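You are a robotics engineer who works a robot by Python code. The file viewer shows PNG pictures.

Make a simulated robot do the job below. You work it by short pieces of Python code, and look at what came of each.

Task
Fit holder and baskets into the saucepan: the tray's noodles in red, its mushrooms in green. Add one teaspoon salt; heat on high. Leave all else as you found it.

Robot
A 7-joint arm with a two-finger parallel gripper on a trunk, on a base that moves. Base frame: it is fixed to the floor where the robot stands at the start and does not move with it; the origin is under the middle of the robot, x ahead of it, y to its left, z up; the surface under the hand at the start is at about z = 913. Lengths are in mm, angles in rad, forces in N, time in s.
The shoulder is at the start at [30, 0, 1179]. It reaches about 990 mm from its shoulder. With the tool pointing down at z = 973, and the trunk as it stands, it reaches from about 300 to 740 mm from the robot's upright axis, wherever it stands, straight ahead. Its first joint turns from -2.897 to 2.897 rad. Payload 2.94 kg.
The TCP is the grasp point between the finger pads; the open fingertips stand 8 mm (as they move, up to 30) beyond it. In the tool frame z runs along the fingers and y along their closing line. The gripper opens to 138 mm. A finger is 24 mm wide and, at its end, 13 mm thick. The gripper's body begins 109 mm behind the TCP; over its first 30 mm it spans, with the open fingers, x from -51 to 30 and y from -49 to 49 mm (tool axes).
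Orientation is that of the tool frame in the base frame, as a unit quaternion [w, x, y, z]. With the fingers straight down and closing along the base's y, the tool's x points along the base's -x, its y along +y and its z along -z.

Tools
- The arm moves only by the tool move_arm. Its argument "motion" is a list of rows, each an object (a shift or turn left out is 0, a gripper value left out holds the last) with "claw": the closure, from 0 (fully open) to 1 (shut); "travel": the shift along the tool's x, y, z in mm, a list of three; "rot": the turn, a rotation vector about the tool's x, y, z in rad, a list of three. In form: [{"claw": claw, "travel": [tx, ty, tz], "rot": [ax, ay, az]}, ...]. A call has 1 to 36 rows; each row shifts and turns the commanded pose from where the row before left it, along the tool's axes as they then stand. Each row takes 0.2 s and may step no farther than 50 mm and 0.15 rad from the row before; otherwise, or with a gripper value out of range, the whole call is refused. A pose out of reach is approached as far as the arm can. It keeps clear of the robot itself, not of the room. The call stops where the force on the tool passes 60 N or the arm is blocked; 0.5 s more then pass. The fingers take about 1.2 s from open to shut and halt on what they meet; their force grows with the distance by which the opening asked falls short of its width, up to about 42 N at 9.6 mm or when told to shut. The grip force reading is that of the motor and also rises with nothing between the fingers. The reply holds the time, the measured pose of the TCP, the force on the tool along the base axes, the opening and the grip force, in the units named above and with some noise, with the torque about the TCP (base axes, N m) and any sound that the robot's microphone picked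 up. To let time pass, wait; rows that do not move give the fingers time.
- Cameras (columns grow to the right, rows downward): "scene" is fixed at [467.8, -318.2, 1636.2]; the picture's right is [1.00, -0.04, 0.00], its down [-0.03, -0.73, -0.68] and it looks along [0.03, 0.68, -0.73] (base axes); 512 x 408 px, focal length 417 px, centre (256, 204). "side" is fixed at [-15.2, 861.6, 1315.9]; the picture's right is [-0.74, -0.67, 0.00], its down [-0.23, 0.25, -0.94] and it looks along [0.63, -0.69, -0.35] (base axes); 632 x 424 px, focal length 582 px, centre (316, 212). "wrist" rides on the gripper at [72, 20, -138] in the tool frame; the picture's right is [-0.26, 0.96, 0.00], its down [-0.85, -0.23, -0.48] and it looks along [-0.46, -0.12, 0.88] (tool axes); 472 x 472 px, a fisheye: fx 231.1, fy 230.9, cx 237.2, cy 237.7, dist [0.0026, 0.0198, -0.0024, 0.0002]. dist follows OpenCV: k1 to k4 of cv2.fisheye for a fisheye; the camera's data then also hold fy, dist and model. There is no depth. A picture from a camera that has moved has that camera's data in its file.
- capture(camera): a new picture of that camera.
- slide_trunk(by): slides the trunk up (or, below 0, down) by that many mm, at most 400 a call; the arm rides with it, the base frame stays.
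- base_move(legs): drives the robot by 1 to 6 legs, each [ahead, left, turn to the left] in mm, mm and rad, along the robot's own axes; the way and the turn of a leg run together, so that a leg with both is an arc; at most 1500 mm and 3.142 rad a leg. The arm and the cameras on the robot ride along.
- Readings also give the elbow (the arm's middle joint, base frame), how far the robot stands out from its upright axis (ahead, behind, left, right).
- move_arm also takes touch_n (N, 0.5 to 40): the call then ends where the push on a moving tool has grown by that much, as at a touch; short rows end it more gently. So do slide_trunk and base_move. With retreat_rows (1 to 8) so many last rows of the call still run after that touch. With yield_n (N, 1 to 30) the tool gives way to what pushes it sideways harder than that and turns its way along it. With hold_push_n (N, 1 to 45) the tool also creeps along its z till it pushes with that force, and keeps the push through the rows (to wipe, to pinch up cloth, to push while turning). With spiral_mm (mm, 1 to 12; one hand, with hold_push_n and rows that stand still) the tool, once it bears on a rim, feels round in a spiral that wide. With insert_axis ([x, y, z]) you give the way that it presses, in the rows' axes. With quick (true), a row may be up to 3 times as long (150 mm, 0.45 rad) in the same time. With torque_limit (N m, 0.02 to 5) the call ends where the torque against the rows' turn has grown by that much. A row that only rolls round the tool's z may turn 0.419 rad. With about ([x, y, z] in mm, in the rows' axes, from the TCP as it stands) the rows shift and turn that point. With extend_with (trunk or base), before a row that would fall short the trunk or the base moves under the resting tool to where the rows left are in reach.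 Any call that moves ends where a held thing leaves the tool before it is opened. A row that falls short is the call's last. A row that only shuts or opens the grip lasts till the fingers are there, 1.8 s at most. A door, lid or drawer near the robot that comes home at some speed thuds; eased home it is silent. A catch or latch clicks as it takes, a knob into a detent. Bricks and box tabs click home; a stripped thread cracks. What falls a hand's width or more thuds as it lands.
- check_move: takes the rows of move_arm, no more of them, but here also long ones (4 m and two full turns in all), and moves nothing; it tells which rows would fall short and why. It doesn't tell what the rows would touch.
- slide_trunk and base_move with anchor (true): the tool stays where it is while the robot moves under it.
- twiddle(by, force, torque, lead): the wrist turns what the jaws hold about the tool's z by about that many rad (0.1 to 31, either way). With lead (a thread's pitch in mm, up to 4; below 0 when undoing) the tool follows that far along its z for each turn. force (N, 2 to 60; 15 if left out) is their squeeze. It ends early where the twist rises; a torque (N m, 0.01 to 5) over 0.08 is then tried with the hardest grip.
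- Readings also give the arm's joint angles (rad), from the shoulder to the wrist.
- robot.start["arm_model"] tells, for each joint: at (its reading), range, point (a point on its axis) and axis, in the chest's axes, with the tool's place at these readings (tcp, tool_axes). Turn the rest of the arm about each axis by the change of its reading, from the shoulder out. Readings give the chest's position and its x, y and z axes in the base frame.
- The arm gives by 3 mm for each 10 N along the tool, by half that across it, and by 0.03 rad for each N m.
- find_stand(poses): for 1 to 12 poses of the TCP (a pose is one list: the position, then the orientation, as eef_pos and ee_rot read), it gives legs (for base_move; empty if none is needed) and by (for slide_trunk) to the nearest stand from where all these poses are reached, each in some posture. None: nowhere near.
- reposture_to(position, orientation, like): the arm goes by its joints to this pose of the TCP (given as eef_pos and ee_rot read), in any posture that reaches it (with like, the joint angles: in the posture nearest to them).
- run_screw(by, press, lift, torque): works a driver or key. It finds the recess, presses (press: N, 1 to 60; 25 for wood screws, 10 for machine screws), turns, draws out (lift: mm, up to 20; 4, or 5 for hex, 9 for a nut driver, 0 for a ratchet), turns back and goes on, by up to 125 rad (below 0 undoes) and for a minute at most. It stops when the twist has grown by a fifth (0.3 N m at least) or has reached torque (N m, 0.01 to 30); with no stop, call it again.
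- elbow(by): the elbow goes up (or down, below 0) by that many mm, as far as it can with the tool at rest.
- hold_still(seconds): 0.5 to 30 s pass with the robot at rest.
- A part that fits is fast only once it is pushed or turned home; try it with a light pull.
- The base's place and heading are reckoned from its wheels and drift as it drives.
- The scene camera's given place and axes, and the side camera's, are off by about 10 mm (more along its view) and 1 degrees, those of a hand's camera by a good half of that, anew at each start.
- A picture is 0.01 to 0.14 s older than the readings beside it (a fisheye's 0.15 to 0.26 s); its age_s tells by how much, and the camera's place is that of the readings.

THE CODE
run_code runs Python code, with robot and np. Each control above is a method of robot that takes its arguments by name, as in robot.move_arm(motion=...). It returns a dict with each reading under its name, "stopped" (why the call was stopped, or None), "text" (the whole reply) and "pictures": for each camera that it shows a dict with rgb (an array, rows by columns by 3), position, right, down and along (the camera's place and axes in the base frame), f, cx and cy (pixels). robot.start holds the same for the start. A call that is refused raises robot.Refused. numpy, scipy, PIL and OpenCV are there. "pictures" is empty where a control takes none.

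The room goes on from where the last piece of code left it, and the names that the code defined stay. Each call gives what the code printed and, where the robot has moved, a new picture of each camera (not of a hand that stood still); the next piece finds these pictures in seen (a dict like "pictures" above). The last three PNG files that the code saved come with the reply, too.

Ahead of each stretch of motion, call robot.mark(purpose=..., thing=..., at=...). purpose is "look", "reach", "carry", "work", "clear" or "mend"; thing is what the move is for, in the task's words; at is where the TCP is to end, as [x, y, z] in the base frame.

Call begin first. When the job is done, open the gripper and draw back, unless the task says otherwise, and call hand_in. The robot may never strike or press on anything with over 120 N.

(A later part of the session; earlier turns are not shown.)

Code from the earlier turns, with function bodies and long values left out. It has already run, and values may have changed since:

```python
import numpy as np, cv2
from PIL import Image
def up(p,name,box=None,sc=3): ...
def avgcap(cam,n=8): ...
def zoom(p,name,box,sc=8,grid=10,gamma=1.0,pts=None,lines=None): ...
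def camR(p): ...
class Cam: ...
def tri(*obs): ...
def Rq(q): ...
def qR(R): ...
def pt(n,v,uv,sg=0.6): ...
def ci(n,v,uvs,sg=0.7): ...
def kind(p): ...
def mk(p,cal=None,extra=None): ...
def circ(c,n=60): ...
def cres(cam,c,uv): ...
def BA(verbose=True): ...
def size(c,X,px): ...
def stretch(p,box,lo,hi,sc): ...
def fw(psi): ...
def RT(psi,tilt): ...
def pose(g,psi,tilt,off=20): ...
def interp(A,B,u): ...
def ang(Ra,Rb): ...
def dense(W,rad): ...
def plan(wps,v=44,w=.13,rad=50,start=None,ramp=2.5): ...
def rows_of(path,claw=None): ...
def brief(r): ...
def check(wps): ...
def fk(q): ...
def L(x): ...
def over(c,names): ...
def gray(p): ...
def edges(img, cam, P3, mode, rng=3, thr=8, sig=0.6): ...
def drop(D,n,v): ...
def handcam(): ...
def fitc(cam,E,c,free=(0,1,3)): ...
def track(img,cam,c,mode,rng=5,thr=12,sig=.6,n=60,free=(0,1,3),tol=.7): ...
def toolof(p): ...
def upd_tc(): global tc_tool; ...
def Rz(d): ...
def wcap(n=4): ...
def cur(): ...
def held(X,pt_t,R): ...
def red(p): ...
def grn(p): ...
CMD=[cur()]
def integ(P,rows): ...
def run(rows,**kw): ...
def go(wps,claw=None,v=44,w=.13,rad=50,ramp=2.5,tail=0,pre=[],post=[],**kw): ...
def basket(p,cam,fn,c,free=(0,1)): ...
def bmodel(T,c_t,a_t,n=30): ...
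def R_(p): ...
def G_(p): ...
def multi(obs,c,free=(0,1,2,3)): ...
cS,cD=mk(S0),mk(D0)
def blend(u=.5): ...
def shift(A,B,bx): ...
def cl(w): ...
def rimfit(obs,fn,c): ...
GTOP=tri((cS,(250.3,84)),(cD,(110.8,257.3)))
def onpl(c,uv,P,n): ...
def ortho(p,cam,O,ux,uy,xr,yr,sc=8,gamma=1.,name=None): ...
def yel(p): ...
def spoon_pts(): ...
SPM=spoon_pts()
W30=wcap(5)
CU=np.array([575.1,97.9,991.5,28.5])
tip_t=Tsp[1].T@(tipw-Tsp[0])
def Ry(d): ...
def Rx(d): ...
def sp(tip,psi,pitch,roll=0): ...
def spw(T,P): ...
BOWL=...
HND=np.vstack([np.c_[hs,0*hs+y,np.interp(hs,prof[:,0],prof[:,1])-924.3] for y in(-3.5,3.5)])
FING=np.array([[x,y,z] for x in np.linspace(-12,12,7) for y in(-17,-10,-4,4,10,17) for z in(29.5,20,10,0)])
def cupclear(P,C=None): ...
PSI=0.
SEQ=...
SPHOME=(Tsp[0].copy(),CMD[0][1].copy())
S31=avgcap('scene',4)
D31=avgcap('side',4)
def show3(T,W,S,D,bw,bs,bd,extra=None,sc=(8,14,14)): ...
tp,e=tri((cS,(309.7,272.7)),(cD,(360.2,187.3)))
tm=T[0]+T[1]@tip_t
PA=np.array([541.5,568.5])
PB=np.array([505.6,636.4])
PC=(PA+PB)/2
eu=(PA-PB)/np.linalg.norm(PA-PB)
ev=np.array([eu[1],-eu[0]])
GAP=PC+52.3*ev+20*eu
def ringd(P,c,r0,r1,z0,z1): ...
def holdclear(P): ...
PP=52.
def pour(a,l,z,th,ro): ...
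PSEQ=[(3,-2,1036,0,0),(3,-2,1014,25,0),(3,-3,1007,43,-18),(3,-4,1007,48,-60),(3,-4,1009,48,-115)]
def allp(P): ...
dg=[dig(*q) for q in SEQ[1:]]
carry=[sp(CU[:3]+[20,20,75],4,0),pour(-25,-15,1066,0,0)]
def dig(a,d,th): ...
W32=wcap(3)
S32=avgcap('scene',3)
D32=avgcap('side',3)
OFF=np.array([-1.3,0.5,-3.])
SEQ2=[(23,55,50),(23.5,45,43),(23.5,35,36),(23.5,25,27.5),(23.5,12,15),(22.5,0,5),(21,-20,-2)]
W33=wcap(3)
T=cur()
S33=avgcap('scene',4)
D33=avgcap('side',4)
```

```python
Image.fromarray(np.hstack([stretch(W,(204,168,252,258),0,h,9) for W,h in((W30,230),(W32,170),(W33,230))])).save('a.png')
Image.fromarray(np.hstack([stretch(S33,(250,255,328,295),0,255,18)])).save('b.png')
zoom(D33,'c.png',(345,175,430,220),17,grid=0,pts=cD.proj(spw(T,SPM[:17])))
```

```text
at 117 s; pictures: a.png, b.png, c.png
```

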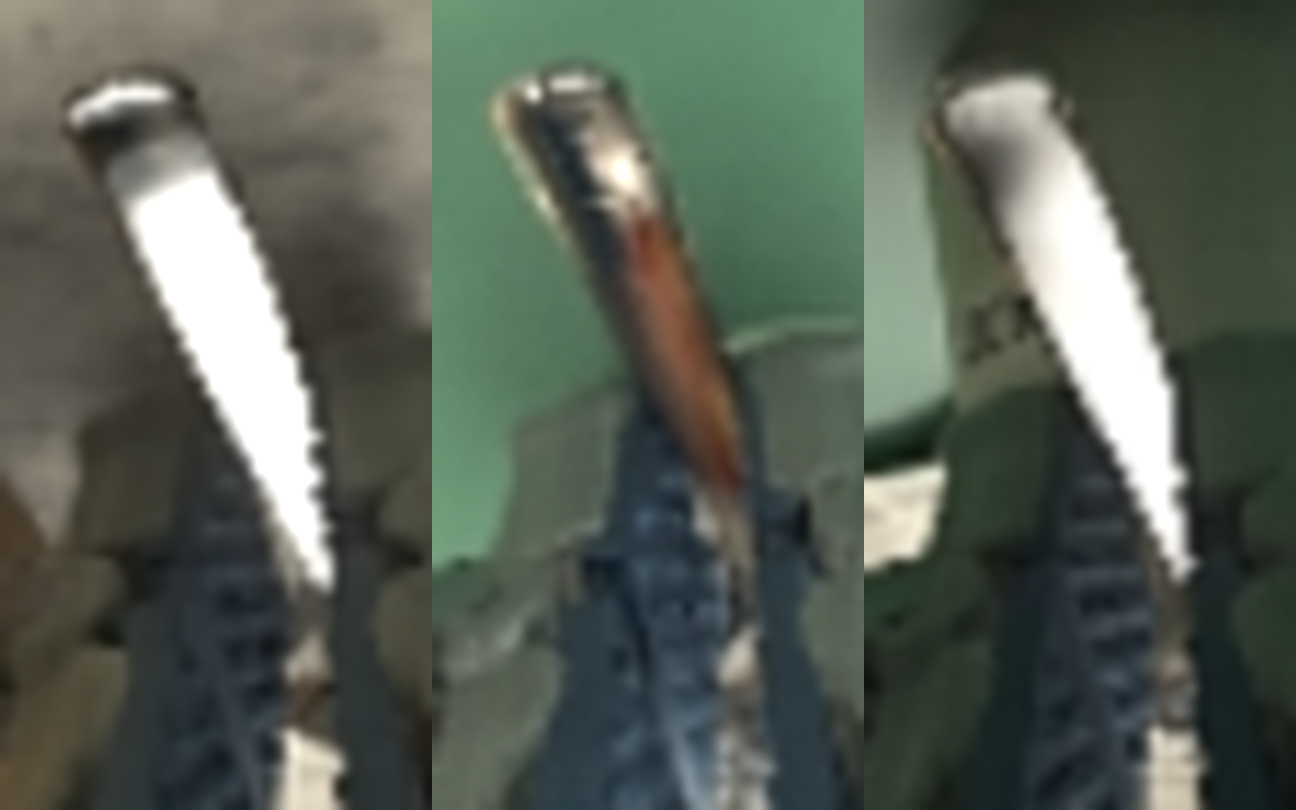

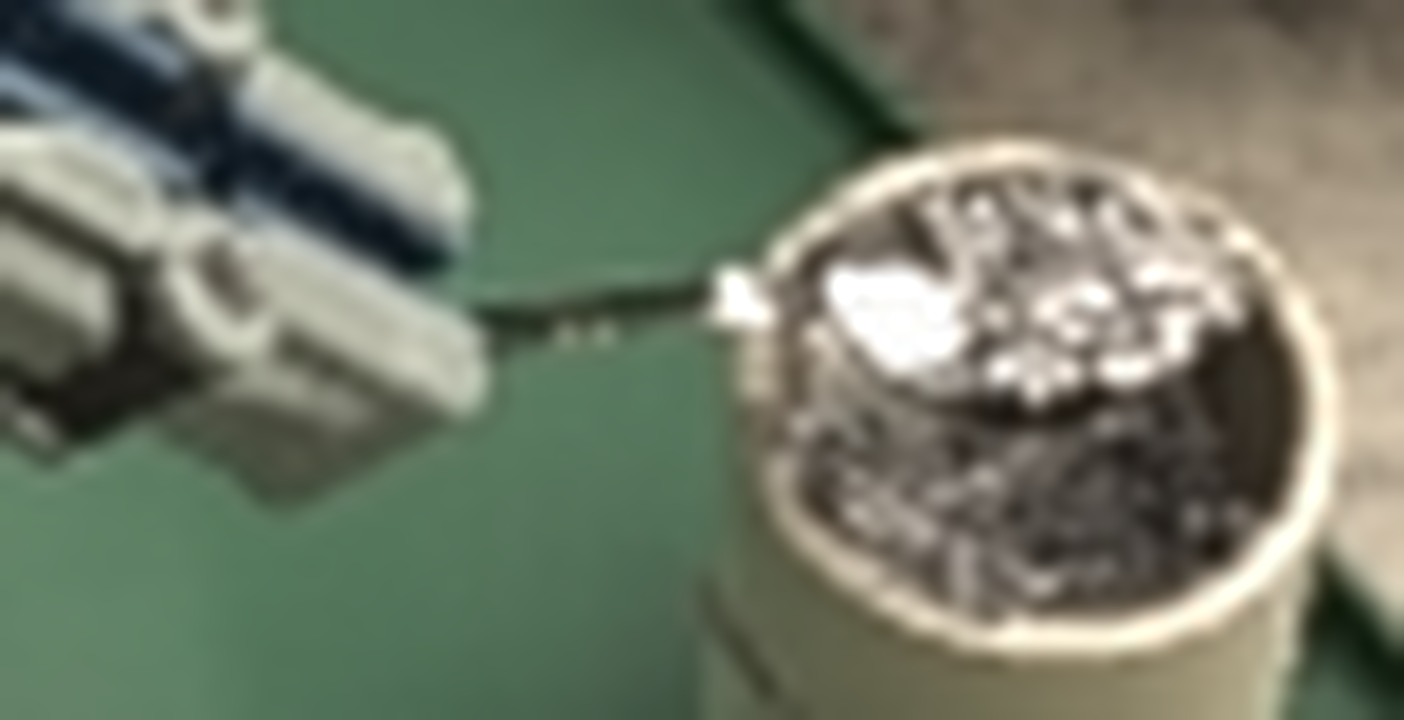

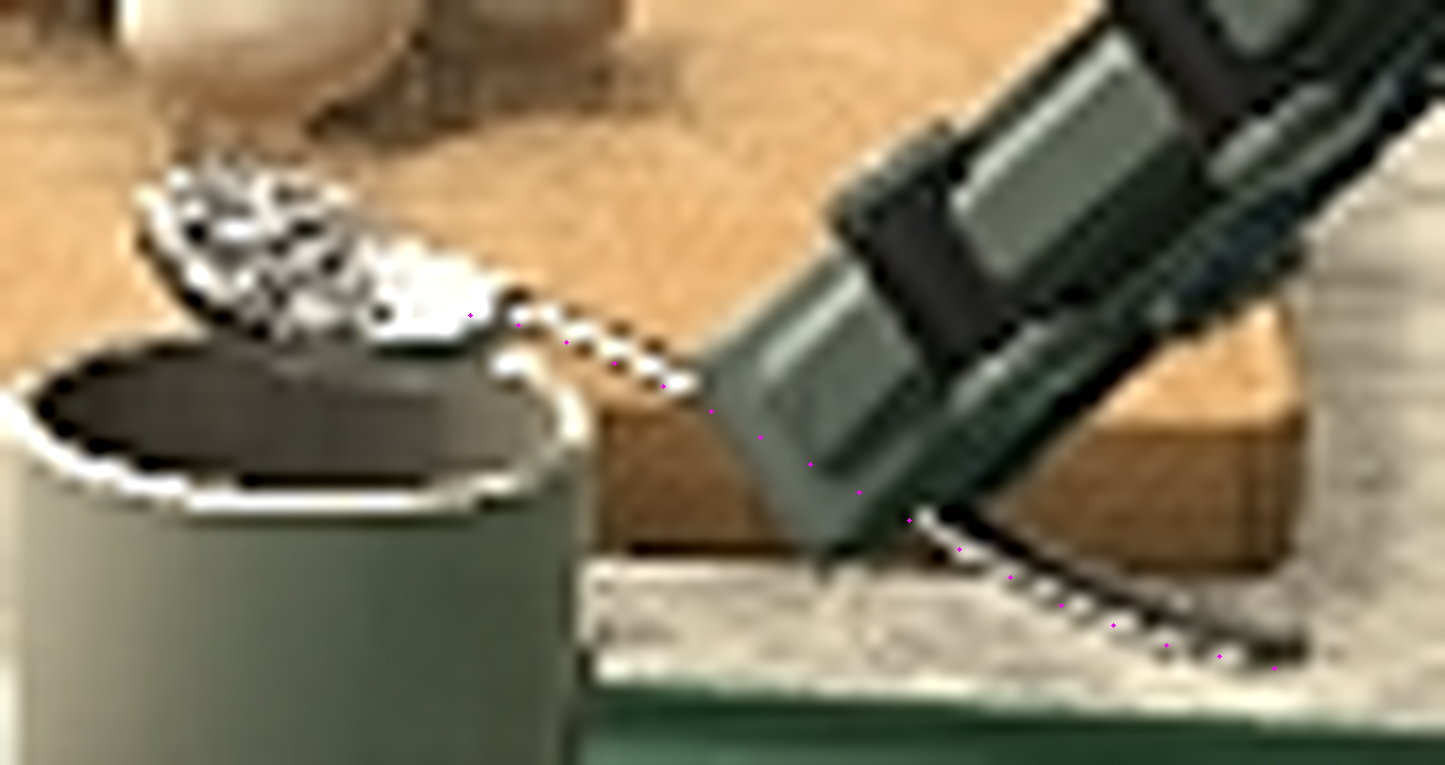

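```python
T32=toolof(W32)
print([onpl(cD,q,T32[0]+17*T32[1][:,1],T32[1][:,1])-CU[:3] for q in((365.5,195.8),(376,196.5))],[T32[0]+T32[1]@np.array([x,17,29.5])-CU[:3] for x in(-12,12)])
print('handle D',[onpl(cD,q,T32[0],T32[1][:,1])-CU[:3] for q in((368,202.7),(374.5,197),(386,188.3),(396.5,177))])
print('model',spw(T32,SPM[[0,5,10,13]])-CU[:3])
CU2,sd=multi([(cam,track(gray(p),cam,CU,'ridge',2,4)[1]) for p,cam in((S33,cS),(D33,cD))],CU); print(CU2,sd)
CU=np.r_[CU2[:2],991.5,28.5]
HND2=HND+[0,0,2.5]
OFF=np.zeros(3)
SEQ3=[(20,2,16),(12,14,44),(1,27,67),(10,58,66),(17,62,61),(22.5,62,56),(23.5,55,50),(23.5,45,43.5),(23.5,35,36),(23.5,25,27.5),(23.5,12,15),(22.5,0,5),(21,-20,-3)]
for q in SEQ3:
    P=dig(*q); print(q,'bowl',cupclear(spw(P,BOWL)),'handle',cupclear(spw(P,HND2)),'fing',cupclear(P[0]+FING@P[1].T))
check([dig(*q) for q in SEQ3])
```

```text
[array([-18.44,  16.46,  14.58]), array([-40.34,  16.46,  18.42])] [array([-21.54,  16.46,  10.64]), array([-45.07,  16.45,  15.39])]
handle D [array([-11.28,  -0.55,  -3.78]), array([-24.66,  -0.54,   9.7 ]), array([-47.61,  -0.54,  30.31]), array([-67.35,  -0.53,  53.98])]
model [[-71.2   -0.95  50.91]
 [-52.86  -0.96  27.16]
 [-29.99  -0.96   6.79]
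 [-17.    -0.96  -5.98]]
[576.08  98.14 991.4   28.67] 0.29
(20, 2, 16) bowl 7.0 handle 13.3 fing 34.6
(12, 14, 44) bowl 9.7 handle 19.9 fing 45.8
(1, 27, 67) bowl 7.4 handle 18.8 fing 47.2
(10, 58, 66) bowl 12.9 handle 10.8 fing 16.2
(17, 62, 61) bowl 9.8 handle 7.9 fing 10.1
(22.5, 62, 56) bowl 4.5 handle 5.3 fing 7.3
(23.5, 55, 50) bowl 3.5 handle 3.2 fing 8.9
(23.5, 45, 43.5) bowl 3.5 handle 3.1 fing 13.4
(23.5, 35, 36) bowl 3.5 handle 3.2 fing 17.1
(23.5, 25, 27.5) bowl 3.5 handle 3.6 fing 21.0
(23.5, 12, 15) bowl 3.5 handle 4.3 fing 24.8
(22.5, 0, 5) bowl 4.5 handle 7.0 fing 27.9
(21, -20, -3) bowl 15.7 handle 20.0 fing 35.3
every row is in reach
at 117 s; pictures: scene, wrist, side
```

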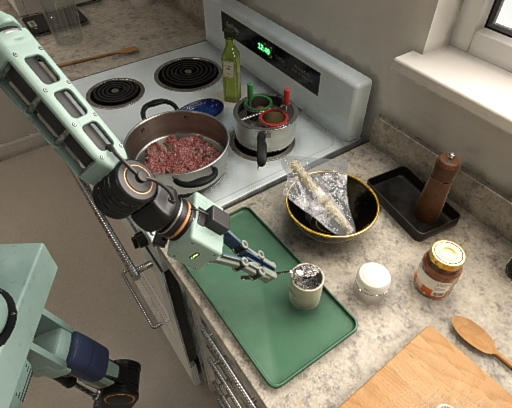

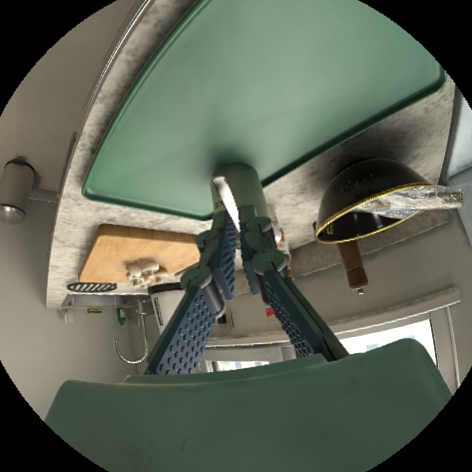

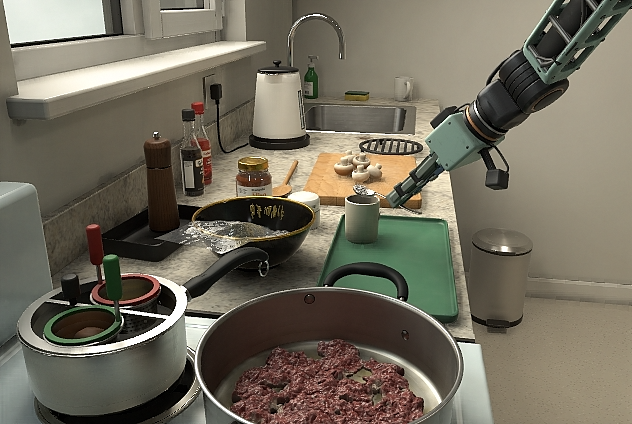

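```python
def dig(a,d,th):
    k=np.clip(th/50,0,1); off=(1-k)*np.array([1,.3,-1.5])+k*np.array([-2.5,.3,-3])
    return sp(CU[:3]+off+a*fw(PSI)-[0,0,d],PSI,th)
blend()
robot.mark(purpose='work',thing='salt',at=L(dig(*SEQ3[-1])[0]))
r=go([dig(20,0,10),dig(16,9,28),dig(11,16,46),dig(2,23,66)],v=14,w=.10,rad=10,ramp=2)
if not r['stopped']:
    r=go([dig(10,57,66),dig(17,61.5,61),dig(22,61.5,56)],v=5,w=.04,rad=4,ramp=1.5,touch_n=4)
W34=wcap(2); T=cur(); S34=avgcap('scene',2); D34=avgcap('side',2); print(T[0]+T[1]@tip_t-CU[:3])
show3(T,W34,S34,D34,(170,150,300,290),(270,240,335,315),(335,155,415,250),circ(CU,24),(6,14,10))
```

```text
cmd-meas rot [-0.14  0.08 -0.1 ] pos [ 1.71  1.66 -0.09]
{'stopped': None, 'clock': 120.2, 'eef_pos': [550.2, 98.3, 1070.5], 'force': [-0.2, 0.2, -0.1], 'moment': [0.01, 0.02, 0.02], 'width': 7.0, 'grasp_force': 42.0, 'joint angles': [-0.607, 1.079, -1.082, 1.019, -2.351, -1.869, 2.878], 'trunk travel left (down, up)': [-400.0, 54.0]}
  EXTRA ["joints allow a turn about the tool's z of: [0.175, -6.109]"]
  rows 14 err [-0.95 -0.53 -0.58] [-0.11 -0.28  0.19]
{'stopped': None, 'clock': 123.3, 'eef_pos': [552.7, 98.6, 1027.7], 'force': [-0.8, -0.2, 1.7], 'moment': [0.02, 0.04, 0.01], 'width': 7.0, 'grasp_force': 42.2, 'joint angles': [-0.74, 1.042, -1.122, 1.29, -2.302, -1.581, 2.8], 'trunk travel left (down, up)': [-400.0, 54.0]}
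  EXTRA ["joints allow a turn about the tool's z of: [0.349, -6.109]"]
  rows 13 err [-0.49 -0.23  0.96] [-0.03  0.07  0.05]
[ 19.63   0.25 -63.84]
at 124 s; pictures: scene, wrist, side, a.png, b.png, c.png
```

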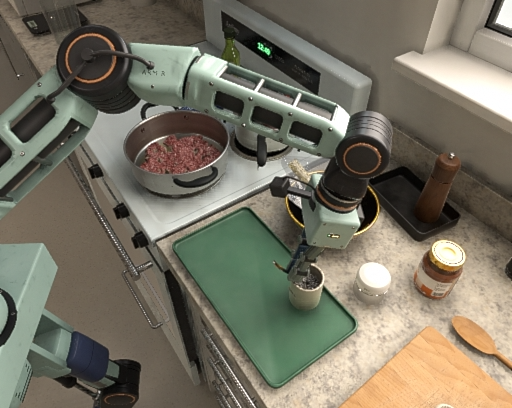

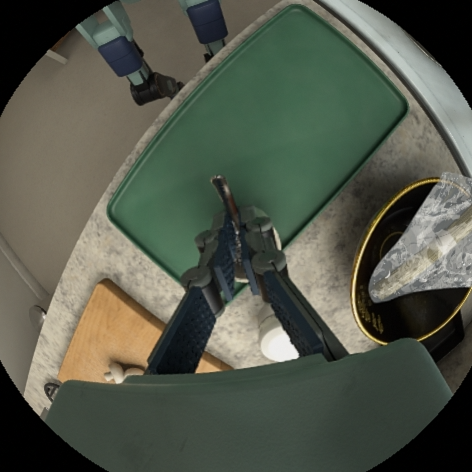

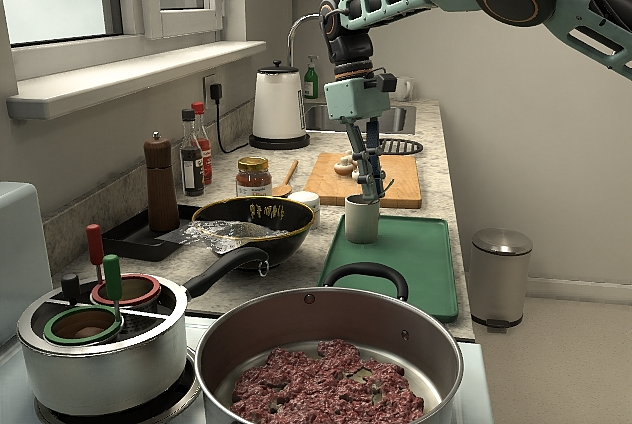

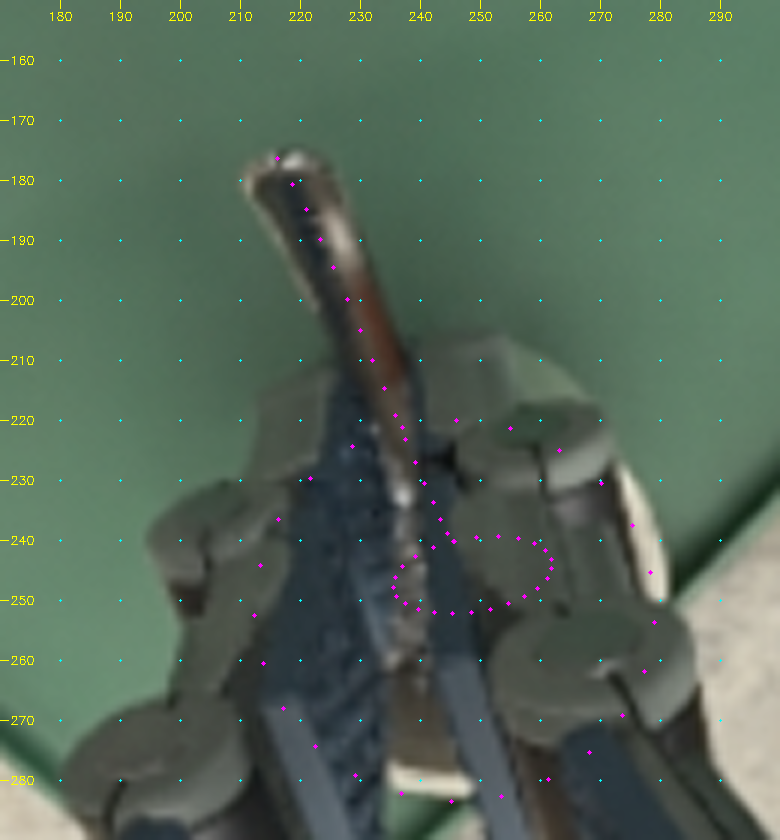

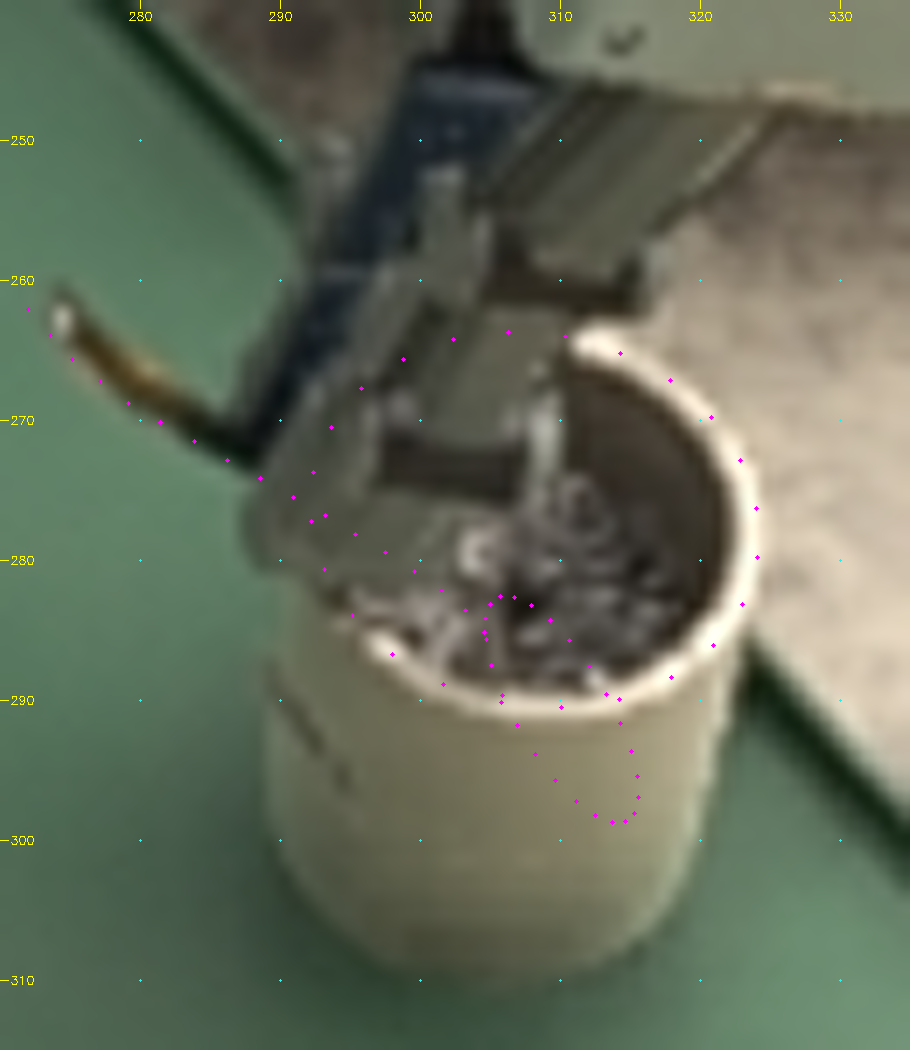

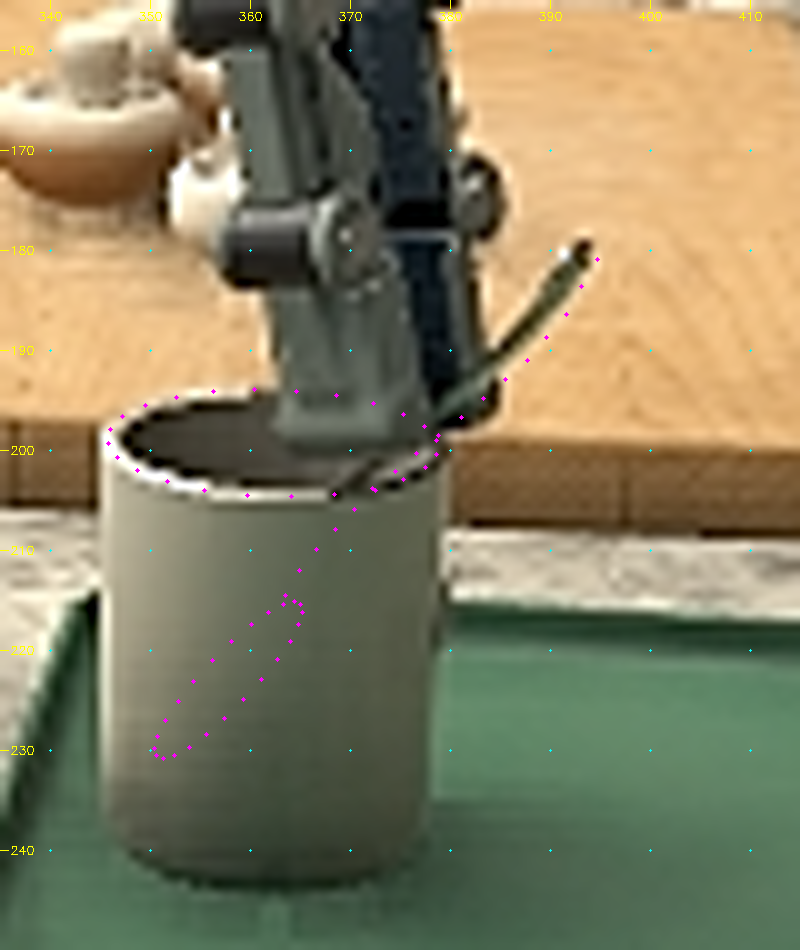

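```python
blend(); CU=CU+[.5,0,0,0]
r=go([dig(*q) for q in [(23,61,53.5),(23.5,55,49.5),(23.5,45,43),(23.5,35,35.5),(23.5,25,27),(23.5,12,14),(22.5,0,4),(20,-18,-4)]],v=6,w=.05,rad=8,ramp=2,tail=1,touch_n=4)
W35=wcap(3); T=cur(); S35=avgcap('scene',4); D35=avgcap('side',4); print(T[0]+T[1]@tip_t-CU[:3])
Image.fromarray(np.hstack([stretch(W,(204,168,262,278),0,230,8) for W in(W30,W33,W35)])).save('a.png')
Image.fromarray(np.hstack([stretch(S,(283,255,328,295),0,255,16) for S in(S33,S35)])).save('b.png')
Image.fromarray(np.hstack([stretch(S,(343,175,388,210),0,255,16) for S in(D33,D35)])).save('c.png')
```

```text
cmd-meas rot [-0.    0.09  0.13] pos [ 0.29 -0.14  0.72]
{'stopped': None, 'clock': 132.8, 'eef_pos': [490.1, 98.7, 1023.4], 'force': [0.3, -0.2, -0.5], 'moment': [-0.01, 0.01, -0.03], 'width': 7.0, 'grasp_force': 41.7, 'joint angles': [-1.545, 0.768, -1.367, 2.517, -0.742, -0.525, 1.386], 'trunk travel left (down, up)': [-400.0, 54.0]}
  EXTRA ["joints allow a turn about the tool's z of: [3.316, -5.411]"]
  rows 23 err [ 0.09 -0.13  2.24] [-0.06 -0.12 -0.  ]
[20.81 -0.37 17.5 ]
at 133 s; pictures: scene, wrist, side, a.png, b.png, c.png
```

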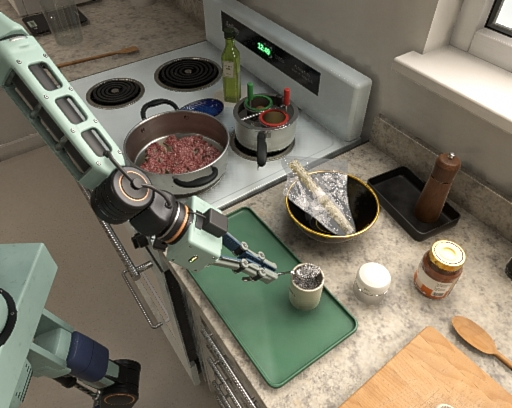

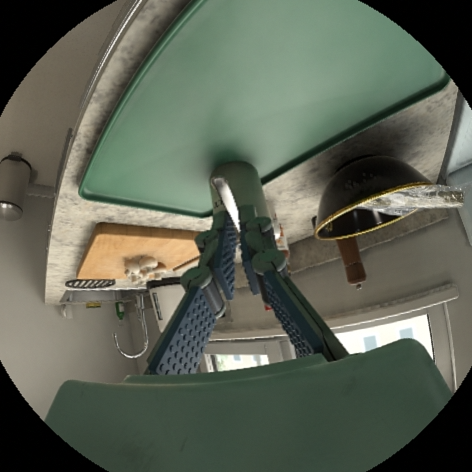

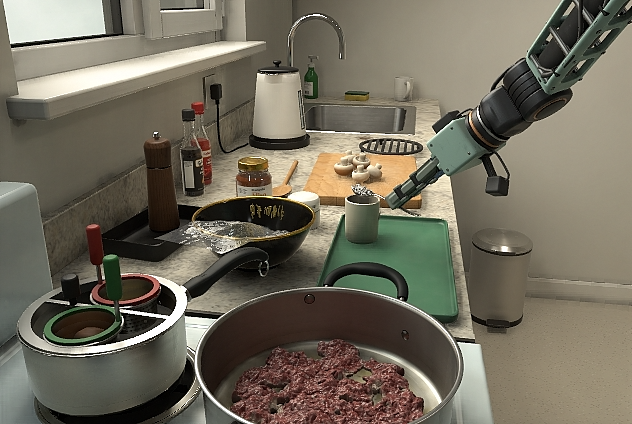

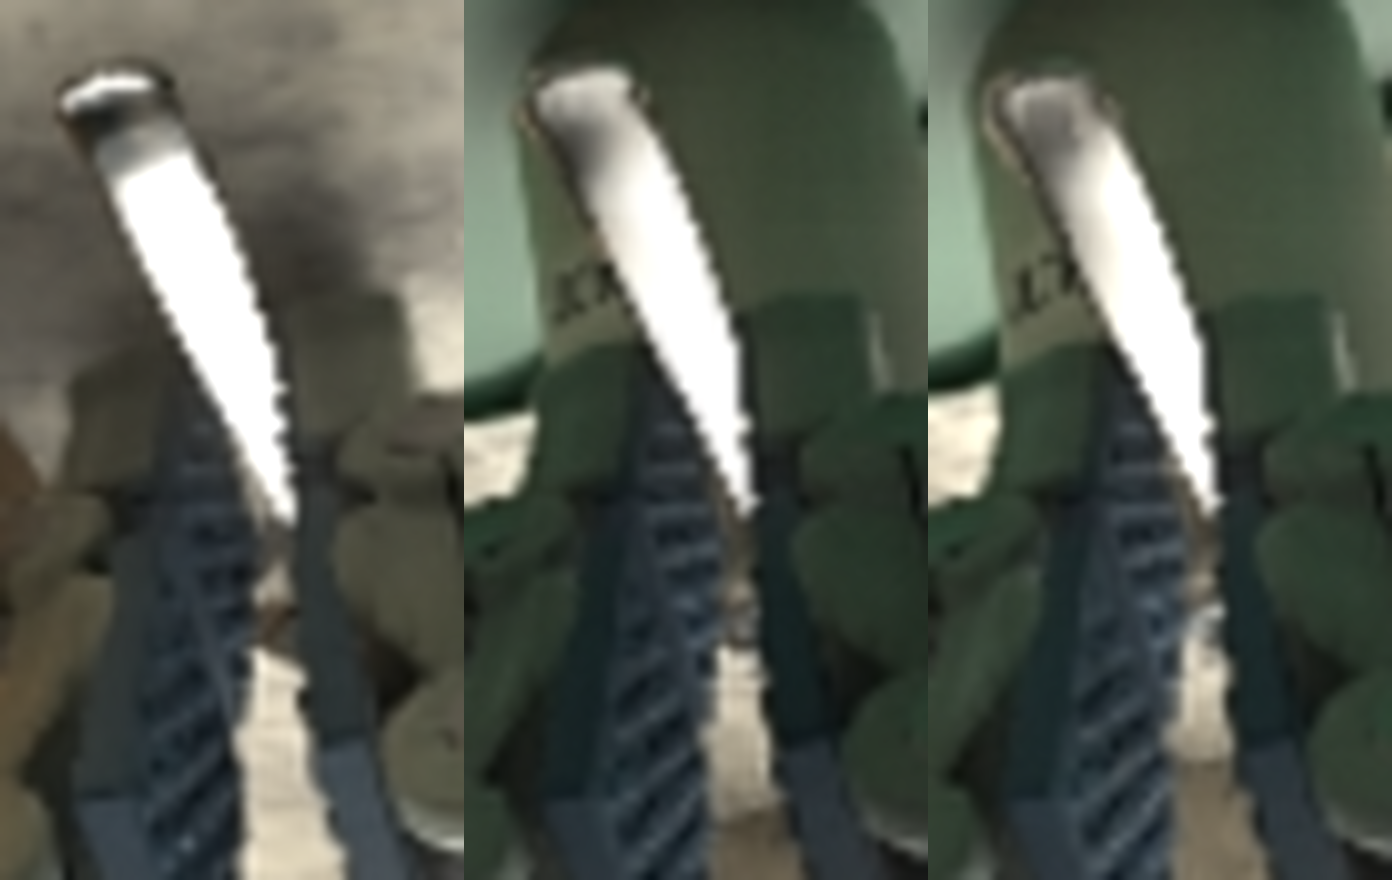

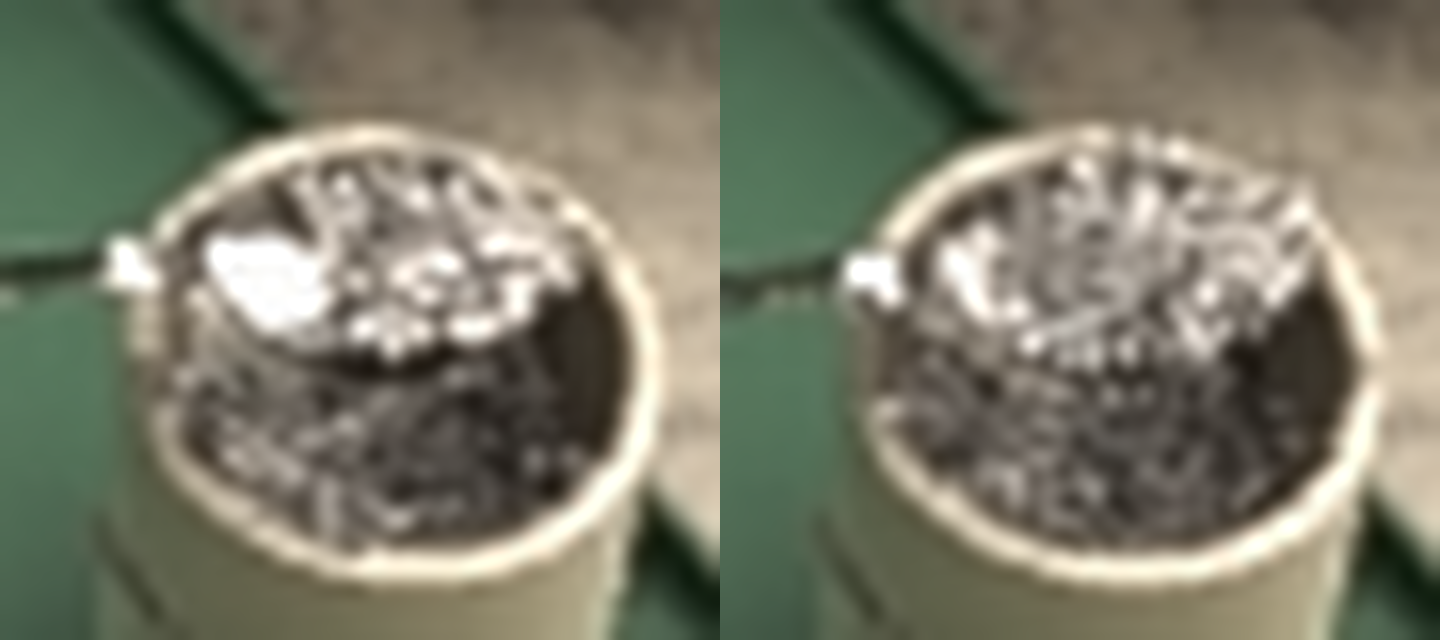

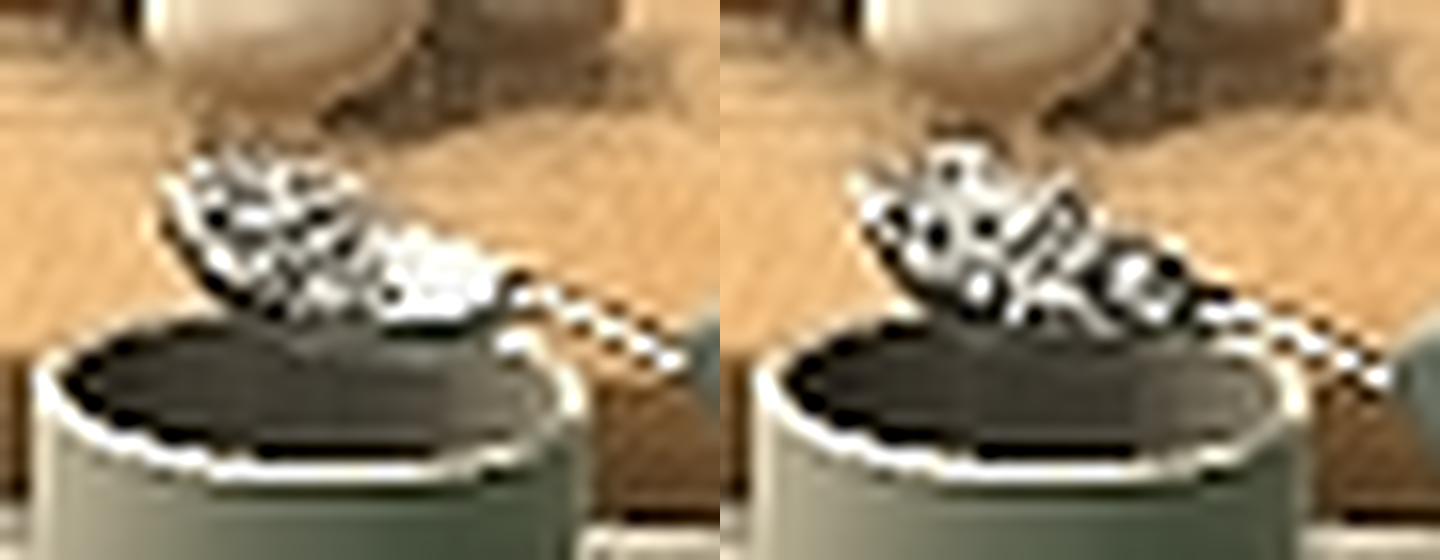

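```python
blend()
wp=[sp(CU[:3]+[18,12,76],2,-4),pour(-12,-14,1068,-4,0),pour(4,0,1044,-3,0)]
pp=plan(wp,24,.06,[45,20],start=CMD[0],ramp=5); print(len(pp))
rr=rows_of(pp); rs=rows_of([pp[-1]]+[pour(*q) for q in PSEQ[1:]]); print(robot.check_move(motion=(rr+rs)[:36])['text'],len(rr+rs))
robot.mark(purpose='carry',thing='salt',at=L(wp[-1][0]))
r=go(wp,v=24,w=.06,rad=[45,20],ramp=5,tail=1)
W36=wcap(3); T=cur(); S36=avgcap('scene',4); D36=avgcap('side',4); print(T[0]+T[1]@tip_t)
HM=np.vstack([circ(np.r_[PC,1006.7,73.5],50),circ(np.r_[GAP,1006.7,17],16)])
show3(T,W36,S36,D36,(150,130,330,300),(225,80,295,140),(95,225,235,335),HM,(6,16,10))
Image.fromarray(stretch(D36,(135,240,205,295),0,255,18)).save('a.png')
```

```text
cmd-meas rot [-0.06 -0.14 -0.02] pos [-0.23 -0.61  0.73]
25
every row is in reach 28
{'stopped': "stopped in row 8: the arm was blocked (arm near the robot's body); the commanded pose is now the measured one", 'clock': 137.4, 'eef_pos': [479.2, 147.6, 1079.4], 'force': [0.0, -0.6, 0.0], 'moment': [-0.04, 0.02, -0.02], 'width': 7.0, 'grasp_force': 41.7, 'joint angles': [-1.056, 0.077, -0.625, 2.475, 0.833, -0.248, -0.569], 'trunk travel left (down, up)': [-400.0, 54.0]}
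  EXTRA ["joints allow a turn about the tool's z of: [3.665, 0.0]", 'stops so far: 1', "stopped in row 8: the arm was blocked (arm near the robot's body); the commanded pose is now the measured one"]
  rows 24 err [  56.46 -331.54   20.37] [  0.58  -0.93 -44.61]
[ 586.8   161.23 1066.35]
at 139 s; pictures: scene, wrist, side, b.png, c.png, a.png
```

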